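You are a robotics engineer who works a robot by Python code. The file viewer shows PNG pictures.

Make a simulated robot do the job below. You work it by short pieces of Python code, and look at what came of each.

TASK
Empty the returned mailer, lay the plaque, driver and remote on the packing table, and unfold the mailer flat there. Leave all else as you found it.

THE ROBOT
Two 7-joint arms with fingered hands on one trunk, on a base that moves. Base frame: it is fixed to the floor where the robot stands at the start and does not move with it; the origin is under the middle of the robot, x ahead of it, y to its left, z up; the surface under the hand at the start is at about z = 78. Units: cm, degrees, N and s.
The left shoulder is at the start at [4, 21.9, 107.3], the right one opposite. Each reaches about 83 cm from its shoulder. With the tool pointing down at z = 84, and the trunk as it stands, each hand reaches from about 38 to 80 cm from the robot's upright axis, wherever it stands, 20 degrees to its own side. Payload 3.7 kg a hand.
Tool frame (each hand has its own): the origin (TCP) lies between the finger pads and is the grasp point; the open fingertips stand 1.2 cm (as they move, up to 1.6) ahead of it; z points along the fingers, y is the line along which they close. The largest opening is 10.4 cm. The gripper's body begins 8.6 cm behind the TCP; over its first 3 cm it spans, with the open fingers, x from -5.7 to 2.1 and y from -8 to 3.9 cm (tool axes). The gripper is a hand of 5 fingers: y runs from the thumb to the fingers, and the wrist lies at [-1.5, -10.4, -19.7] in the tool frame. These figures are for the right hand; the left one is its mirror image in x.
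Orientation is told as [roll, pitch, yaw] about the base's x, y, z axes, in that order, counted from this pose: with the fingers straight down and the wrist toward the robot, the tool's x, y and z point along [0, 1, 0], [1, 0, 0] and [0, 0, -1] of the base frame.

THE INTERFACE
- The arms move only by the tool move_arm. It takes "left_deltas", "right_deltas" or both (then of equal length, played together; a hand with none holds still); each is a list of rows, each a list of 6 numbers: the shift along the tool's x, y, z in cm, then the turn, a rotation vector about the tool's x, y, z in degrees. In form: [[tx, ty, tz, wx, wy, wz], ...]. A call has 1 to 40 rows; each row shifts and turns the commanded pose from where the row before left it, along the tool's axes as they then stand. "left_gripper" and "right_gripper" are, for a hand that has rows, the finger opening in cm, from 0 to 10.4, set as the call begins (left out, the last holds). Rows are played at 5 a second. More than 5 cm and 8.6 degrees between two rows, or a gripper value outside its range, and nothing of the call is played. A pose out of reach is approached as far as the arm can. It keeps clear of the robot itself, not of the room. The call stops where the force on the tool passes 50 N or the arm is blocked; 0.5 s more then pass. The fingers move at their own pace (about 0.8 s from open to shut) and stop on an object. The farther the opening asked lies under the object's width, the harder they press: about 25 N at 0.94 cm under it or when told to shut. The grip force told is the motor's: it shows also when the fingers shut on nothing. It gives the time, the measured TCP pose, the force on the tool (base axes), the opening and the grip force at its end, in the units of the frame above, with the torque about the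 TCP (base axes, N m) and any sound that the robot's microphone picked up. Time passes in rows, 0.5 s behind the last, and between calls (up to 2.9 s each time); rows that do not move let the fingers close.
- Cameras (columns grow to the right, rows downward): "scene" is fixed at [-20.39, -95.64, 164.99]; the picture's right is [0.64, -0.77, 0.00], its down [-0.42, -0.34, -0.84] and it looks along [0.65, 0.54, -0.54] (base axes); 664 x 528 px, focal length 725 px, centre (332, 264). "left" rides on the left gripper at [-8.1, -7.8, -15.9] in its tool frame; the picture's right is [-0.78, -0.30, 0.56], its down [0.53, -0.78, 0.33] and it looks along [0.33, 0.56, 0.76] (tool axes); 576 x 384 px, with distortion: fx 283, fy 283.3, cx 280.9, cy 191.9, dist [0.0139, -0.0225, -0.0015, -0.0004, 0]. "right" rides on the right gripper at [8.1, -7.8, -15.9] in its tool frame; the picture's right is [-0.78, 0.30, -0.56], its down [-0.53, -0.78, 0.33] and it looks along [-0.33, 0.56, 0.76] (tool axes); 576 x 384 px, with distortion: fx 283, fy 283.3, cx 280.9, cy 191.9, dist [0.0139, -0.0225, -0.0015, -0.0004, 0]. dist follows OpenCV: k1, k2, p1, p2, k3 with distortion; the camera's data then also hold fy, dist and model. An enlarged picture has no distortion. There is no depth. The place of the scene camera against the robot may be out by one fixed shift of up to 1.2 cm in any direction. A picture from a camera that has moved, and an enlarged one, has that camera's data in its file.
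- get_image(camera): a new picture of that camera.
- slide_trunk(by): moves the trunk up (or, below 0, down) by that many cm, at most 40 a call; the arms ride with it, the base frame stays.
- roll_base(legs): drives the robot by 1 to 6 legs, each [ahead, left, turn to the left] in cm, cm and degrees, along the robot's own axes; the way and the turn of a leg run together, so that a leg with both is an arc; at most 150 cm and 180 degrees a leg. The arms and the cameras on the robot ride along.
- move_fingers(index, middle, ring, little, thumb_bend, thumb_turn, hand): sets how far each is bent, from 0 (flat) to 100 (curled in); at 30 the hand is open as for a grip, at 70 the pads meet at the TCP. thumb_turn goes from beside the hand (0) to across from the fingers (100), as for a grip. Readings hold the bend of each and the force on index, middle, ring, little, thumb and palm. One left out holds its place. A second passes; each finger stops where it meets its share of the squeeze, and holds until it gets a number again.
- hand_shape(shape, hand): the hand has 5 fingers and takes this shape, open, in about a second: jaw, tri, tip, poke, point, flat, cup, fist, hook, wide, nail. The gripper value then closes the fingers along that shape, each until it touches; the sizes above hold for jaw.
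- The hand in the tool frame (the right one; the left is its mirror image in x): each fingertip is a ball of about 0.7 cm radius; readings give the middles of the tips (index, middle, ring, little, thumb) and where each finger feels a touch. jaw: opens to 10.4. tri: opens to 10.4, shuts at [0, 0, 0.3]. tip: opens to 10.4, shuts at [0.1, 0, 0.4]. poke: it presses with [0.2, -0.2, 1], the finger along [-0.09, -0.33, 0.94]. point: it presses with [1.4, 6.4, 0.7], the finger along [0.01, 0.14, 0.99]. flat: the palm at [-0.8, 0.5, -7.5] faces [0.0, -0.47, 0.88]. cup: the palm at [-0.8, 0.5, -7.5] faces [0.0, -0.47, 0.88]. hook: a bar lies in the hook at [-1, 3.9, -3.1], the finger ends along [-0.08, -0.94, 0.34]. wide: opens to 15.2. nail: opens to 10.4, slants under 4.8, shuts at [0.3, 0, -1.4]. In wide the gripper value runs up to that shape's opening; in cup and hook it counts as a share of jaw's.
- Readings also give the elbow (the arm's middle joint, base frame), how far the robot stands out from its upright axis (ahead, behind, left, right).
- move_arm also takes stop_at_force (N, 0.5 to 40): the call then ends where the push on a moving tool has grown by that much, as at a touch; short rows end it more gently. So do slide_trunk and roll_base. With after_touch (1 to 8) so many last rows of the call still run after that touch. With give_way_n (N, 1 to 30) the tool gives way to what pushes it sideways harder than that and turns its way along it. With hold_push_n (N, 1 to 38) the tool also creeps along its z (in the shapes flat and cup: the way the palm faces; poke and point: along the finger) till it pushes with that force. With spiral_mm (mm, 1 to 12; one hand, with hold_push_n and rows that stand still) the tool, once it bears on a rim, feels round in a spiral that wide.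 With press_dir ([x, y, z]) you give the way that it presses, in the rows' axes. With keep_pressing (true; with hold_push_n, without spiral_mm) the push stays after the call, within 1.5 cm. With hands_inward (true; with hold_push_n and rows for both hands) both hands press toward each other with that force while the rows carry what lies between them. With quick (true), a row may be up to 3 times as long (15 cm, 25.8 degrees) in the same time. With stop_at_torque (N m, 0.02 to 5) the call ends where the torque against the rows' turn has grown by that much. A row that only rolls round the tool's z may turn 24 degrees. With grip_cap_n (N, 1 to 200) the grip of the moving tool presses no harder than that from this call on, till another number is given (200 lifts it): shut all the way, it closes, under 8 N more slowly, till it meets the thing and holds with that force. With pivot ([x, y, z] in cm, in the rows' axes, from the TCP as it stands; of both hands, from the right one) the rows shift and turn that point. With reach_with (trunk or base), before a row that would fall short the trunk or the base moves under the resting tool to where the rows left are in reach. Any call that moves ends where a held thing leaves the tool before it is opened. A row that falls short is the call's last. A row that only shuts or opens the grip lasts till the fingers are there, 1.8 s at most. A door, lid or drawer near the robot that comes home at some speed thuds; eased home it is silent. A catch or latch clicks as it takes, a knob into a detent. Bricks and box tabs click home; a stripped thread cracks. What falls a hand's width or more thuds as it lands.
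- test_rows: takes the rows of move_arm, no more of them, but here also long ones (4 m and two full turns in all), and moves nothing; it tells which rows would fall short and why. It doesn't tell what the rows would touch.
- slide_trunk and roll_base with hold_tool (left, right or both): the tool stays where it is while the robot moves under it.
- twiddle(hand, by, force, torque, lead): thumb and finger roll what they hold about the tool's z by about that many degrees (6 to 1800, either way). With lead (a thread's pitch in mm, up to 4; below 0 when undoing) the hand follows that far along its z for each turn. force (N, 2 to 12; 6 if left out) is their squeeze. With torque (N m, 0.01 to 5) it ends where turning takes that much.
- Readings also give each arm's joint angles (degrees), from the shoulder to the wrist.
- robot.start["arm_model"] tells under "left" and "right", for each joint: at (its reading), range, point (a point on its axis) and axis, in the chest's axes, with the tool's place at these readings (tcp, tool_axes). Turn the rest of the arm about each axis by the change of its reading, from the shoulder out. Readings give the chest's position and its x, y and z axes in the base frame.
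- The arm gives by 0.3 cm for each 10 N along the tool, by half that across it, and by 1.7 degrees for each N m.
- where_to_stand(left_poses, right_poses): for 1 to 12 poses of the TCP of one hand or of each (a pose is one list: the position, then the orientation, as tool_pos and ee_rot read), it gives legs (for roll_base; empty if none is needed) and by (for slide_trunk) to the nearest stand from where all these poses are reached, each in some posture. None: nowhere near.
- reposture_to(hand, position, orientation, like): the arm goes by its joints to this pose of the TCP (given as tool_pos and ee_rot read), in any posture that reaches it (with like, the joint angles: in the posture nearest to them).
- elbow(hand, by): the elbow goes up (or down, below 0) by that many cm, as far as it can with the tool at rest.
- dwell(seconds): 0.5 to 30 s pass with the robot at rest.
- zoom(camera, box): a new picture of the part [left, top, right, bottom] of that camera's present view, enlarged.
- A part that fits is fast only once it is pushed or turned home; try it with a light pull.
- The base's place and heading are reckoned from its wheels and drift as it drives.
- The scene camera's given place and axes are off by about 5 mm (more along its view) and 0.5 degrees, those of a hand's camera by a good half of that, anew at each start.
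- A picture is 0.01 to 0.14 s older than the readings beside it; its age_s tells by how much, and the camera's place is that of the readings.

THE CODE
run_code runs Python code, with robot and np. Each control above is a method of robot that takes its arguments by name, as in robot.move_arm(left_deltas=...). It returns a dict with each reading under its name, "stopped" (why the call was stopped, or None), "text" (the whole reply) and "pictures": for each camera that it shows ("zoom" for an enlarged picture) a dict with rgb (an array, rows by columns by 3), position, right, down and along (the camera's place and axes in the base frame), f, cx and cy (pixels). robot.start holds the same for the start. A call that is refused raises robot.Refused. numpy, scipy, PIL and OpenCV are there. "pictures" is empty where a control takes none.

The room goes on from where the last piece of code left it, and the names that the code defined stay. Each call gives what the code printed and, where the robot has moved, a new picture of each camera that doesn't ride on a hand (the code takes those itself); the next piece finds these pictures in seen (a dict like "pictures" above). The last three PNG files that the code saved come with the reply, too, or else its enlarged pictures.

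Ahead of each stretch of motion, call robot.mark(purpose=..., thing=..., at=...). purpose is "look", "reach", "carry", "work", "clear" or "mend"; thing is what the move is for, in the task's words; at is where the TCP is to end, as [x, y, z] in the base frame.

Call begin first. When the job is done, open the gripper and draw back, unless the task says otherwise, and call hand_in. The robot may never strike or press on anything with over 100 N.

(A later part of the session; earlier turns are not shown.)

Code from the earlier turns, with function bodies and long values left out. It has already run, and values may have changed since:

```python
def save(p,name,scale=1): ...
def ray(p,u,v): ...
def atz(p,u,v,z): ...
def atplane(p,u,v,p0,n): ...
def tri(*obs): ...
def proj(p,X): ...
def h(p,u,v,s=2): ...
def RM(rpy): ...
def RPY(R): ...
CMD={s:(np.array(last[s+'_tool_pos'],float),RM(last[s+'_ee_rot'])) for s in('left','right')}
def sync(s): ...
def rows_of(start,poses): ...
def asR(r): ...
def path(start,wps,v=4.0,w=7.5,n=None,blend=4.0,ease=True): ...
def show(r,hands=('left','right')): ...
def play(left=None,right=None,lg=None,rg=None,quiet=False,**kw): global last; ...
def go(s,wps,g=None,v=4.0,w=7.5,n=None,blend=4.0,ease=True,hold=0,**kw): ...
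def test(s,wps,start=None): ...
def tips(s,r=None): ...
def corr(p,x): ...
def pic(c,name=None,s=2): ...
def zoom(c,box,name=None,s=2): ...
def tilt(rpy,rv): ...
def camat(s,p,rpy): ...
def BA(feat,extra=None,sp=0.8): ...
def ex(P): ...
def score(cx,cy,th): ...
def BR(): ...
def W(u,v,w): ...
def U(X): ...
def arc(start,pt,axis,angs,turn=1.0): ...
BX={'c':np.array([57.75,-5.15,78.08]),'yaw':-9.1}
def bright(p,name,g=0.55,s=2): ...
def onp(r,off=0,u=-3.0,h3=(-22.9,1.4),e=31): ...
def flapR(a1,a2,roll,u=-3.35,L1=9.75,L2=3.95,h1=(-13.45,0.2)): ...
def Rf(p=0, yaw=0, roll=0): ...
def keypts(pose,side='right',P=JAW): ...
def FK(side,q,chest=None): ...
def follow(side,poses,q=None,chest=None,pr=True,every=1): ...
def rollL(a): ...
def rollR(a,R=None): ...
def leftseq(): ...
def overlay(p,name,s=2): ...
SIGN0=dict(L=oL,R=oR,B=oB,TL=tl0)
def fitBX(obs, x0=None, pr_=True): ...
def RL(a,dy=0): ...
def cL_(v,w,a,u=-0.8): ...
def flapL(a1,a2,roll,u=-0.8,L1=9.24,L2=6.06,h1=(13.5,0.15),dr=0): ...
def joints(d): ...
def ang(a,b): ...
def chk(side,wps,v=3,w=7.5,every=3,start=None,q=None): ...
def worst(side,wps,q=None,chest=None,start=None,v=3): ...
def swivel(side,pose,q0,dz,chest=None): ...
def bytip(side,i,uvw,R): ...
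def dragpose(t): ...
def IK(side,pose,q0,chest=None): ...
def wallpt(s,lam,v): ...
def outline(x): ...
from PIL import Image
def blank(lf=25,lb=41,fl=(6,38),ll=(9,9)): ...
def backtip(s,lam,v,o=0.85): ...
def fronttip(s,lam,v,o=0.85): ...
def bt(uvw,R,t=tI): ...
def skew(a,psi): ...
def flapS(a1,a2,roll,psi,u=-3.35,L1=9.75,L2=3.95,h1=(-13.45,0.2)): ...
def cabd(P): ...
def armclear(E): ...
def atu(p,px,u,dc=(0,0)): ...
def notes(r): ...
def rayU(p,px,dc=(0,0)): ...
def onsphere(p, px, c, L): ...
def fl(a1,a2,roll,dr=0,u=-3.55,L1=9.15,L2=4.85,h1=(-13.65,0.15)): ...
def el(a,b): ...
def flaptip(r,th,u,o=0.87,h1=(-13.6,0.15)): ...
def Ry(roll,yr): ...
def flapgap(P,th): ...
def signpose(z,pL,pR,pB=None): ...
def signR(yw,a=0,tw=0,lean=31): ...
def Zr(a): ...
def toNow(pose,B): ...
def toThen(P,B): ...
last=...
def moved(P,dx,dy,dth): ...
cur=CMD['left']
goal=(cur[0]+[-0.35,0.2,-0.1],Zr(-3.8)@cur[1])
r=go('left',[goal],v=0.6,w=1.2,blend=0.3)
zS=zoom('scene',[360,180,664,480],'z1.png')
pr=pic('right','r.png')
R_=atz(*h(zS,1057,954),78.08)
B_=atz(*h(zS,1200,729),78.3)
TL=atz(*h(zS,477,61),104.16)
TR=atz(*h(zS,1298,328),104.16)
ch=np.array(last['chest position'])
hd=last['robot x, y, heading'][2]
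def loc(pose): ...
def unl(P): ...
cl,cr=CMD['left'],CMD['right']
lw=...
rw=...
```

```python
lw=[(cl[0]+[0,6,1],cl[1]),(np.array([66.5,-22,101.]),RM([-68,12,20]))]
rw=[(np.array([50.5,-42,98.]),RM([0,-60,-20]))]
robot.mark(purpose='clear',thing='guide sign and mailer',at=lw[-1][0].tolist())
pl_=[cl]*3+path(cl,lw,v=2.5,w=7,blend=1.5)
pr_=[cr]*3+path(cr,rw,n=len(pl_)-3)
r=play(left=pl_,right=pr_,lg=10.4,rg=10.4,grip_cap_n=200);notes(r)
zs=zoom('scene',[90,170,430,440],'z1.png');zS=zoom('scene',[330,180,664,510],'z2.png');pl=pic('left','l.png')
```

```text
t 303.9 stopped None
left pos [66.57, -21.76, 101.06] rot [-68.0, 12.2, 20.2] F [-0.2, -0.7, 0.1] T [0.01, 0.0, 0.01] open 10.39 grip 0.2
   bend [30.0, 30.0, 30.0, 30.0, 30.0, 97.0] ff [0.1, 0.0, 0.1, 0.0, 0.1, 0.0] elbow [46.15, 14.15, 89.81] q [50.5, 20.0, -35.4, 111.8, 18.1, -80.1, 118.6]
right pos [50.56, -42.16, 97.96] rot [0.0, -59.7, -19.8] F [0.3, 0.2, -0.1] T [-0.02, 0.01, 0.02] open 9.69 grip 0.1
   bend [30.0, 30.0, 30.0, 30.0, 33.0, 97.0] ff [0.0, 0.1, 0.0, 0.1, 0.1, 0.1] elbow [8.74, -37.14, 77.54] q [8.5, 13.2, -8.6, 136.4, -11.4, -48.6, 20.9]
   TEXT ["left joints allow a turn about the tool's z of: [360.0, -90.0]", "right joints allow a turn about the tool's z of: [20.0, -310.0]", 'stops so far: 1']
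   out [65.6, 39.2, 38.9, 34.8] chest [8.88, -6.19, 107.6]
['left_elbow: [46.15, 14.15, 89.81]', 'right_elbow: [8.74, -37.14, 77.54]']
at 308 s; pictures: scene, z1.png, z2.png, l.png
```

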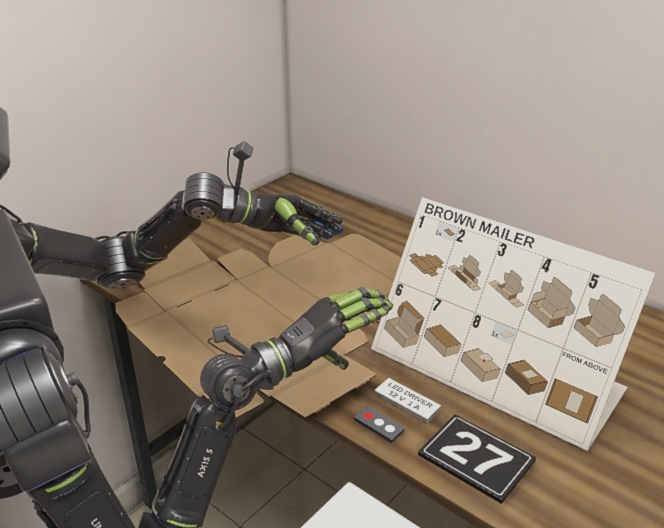

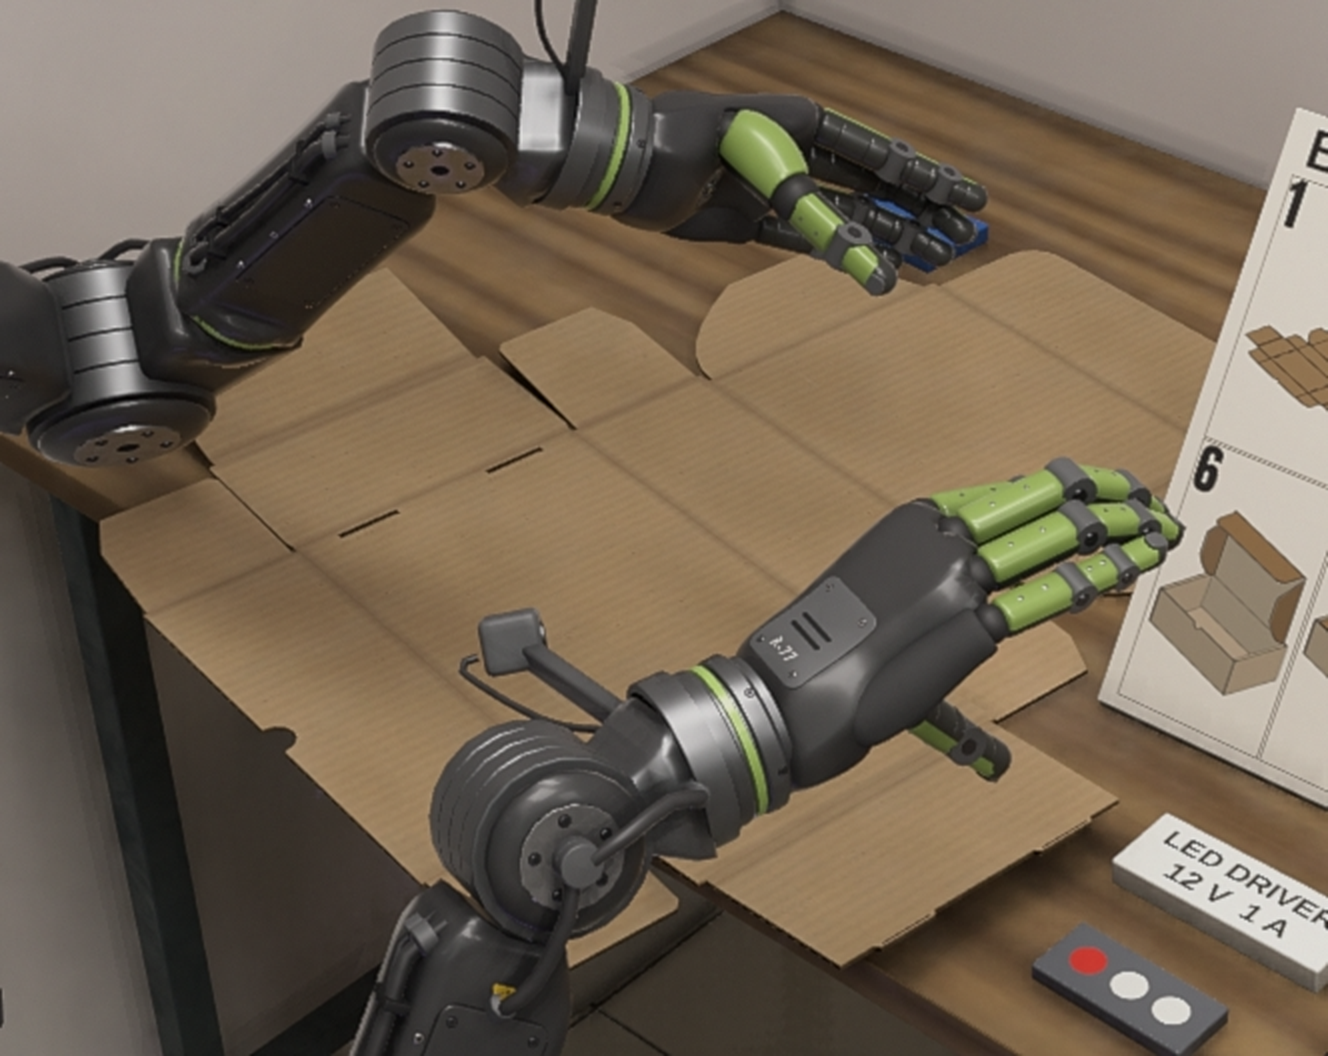

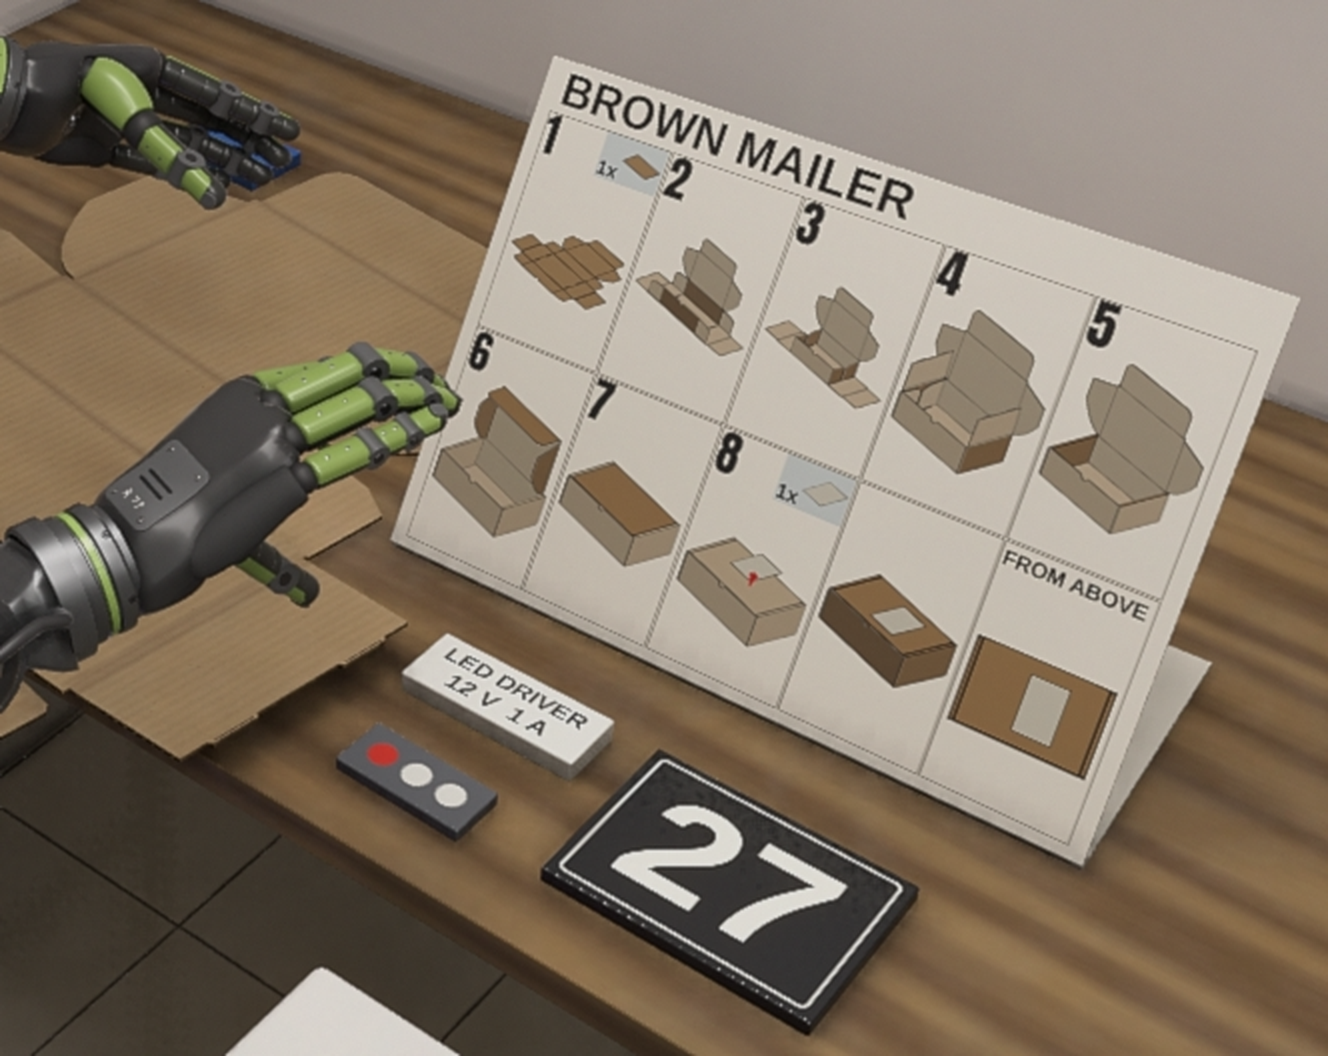

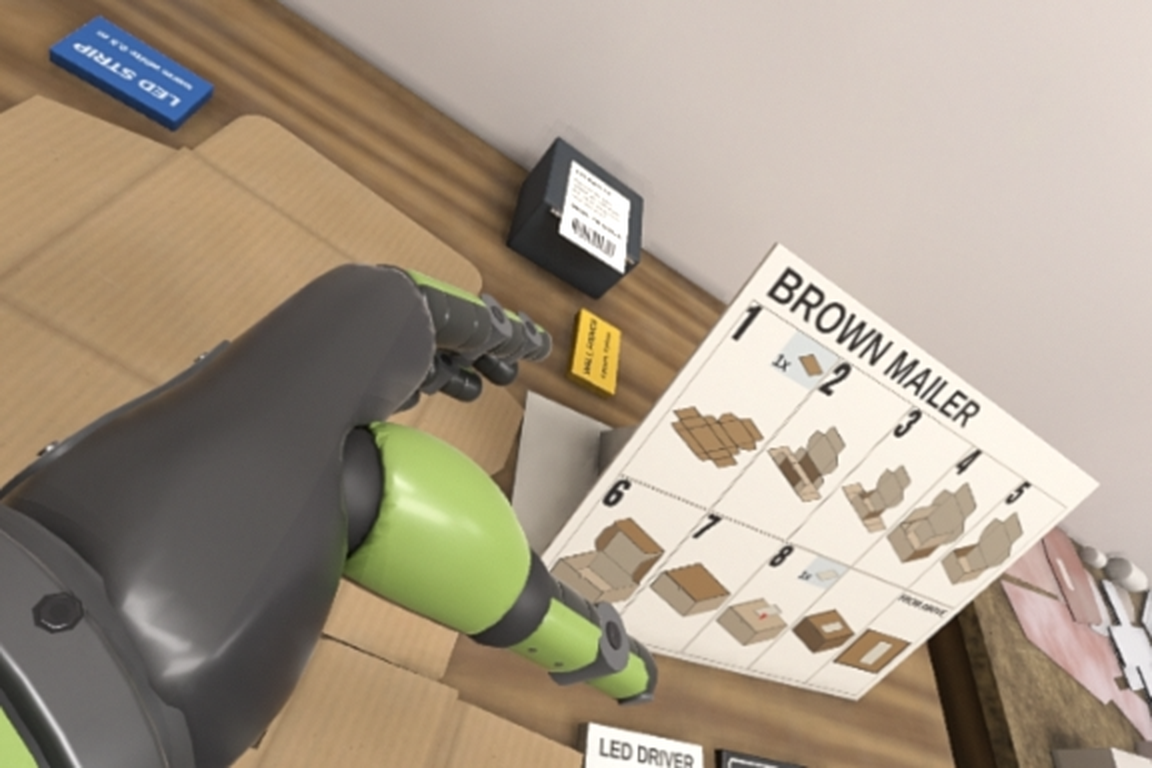

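```python
signpose(zS,(391,542),(1083,868),(1212,663))
x=fitBX([(zs,(540,450),(6.45,12.5,.29)),(zs,(488,471),(2.9,12.5,.29)),(zs,(398,512),(-2.9,12.5,.29)),(zs,(341,535),(-6.45,12.5,.29)),(zs,(940,286),(34.5,12.5,.29))])
BX['c'][:2]=x[:2];BX['yaw']=x[2]
print('left back ear',atu(zs,(500,349),9.1),'left flap h2',atu(zs,(478,358),8.8),'left flap tip',atu(zs,(388,268),8.3))
print('right flap tip',atu(zs,(840,966),-8.3),atu(zs,(1118,800),8.3),'right back ear',atu(zs,(1087,670),15.7))
print('front wall edge',U(atplane(*h(zs,147,616),W(0,13.3,0),BR()[:,1])).round(2),'left front ear',atu(zs,(209,476),-9.1))
p=pic('scene')
a=robot.start['pictures']['scene']['rgb'].astype(float);b=p['rgb'].astype(float)
Image.fromarray(((a+b)/2).astype('uint8')).resize((1328,1056),Image.LANCZOS).save('blend.png')
```

```text
L [ 67.94 -32.35  78.08] R [ 69.28 -74.71  78.08] yaw 1.8 dL [ 0.2 -3.4  0. ] dR [ 1.8 -3.3  0. ] dB [ 1.9 -2.6  0. ]
fit [ 57.1   -6.71 -11.19] res [-0.25  0.12 -0.01  0.16  0.01 -0.14  0.16 -0.08  0.09 -0.06]
left back ear [ 9.1  21.27  1.58] left flap h2 [ 8.8  23.45  0.03] left flap tip [ 8.3  32.53  2.21]
right flap tip [ -8.3  -33.67   5.  ] [  8.3  -32.35   3.9 ] right back ear [ 15.7  -22.08   1.29]
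front wall edge [-17.06  13.3   -0.4 ] left front ear [-9.1  21.96  0.24]
at 310 s; pictures: blend.png
```

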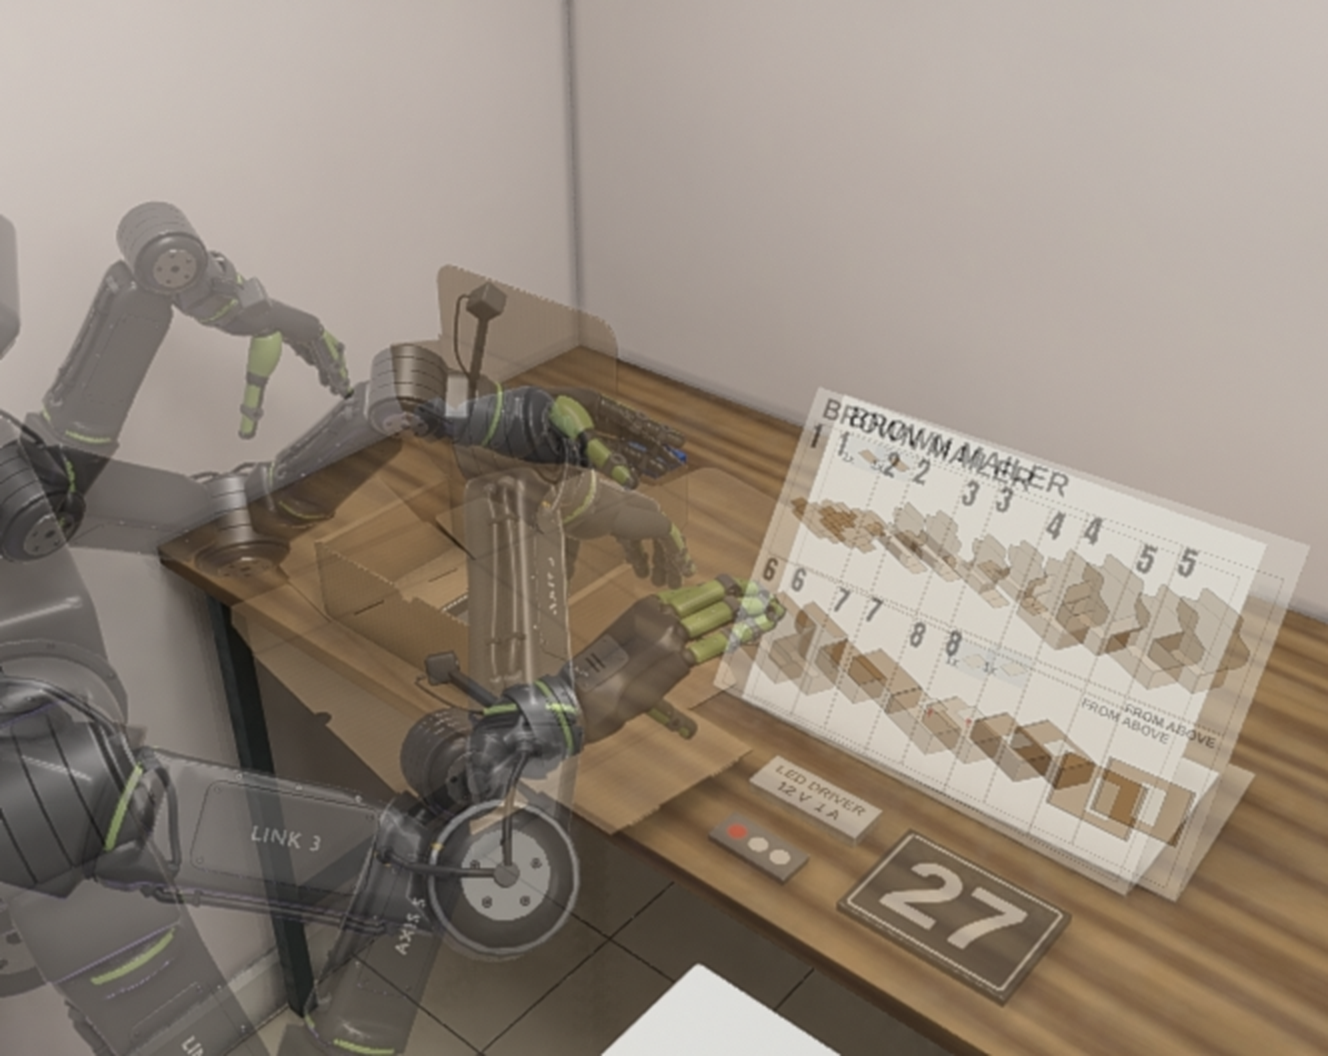

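```python
pr=pic('right','r.png')
X,e=tri(h(pl,459,690),h(zs,994,722));print('right flap fold, far corner',X.round(2),e)
BX['c'][:2]=(57.4,-7.0);BX['yaw']=-9.7
def bylen(px,u):
    o,d=rayU(zs,px);return [q for q in onsphere(zs,px,np.array([-13.5,.2]),17.9)]
print('near tip',bylen((840,966),-8.3)[0],'far tip',bylen((1118,800),8.3)[0])
print(atu(zs,(840,966),-8.3),atu(zs,(1118,800),8.3),'left tip',atu(zs,(388,268),8.3),'left ear',atu(zs,(500,349),9.1))
```

```text
right flap fold, far corner [ 62.75 -29.83  78.67] [0.13, 0.13]
near tip [ -7.99 -31.24   2.59] far tip [  8.2  -31.24   2.59]
[ -8.3  -31.64   3.09] [  8.3  -31.14   2.47] left tip [ 8.3  31.59  2.82] left ear [ 9.1  20.9   1.83]
at 312 s; pictures: r.png
```

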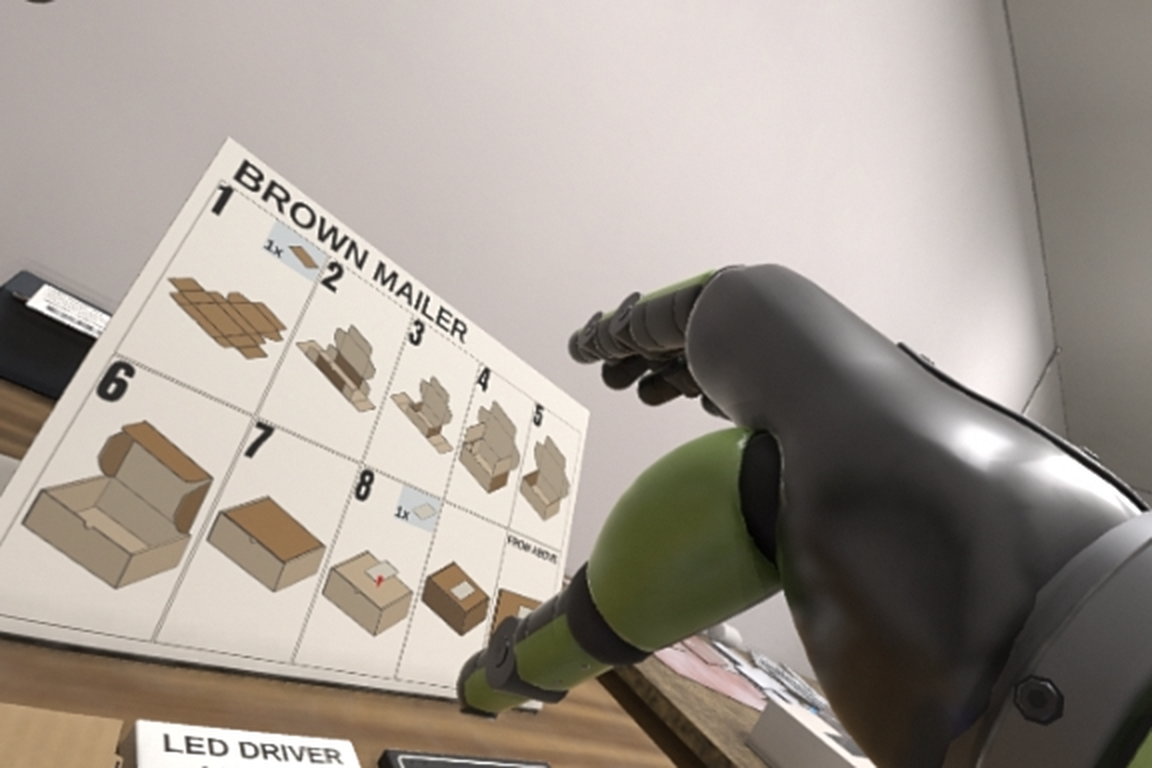

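Request:
hand_in()

```text
Handed in.
```

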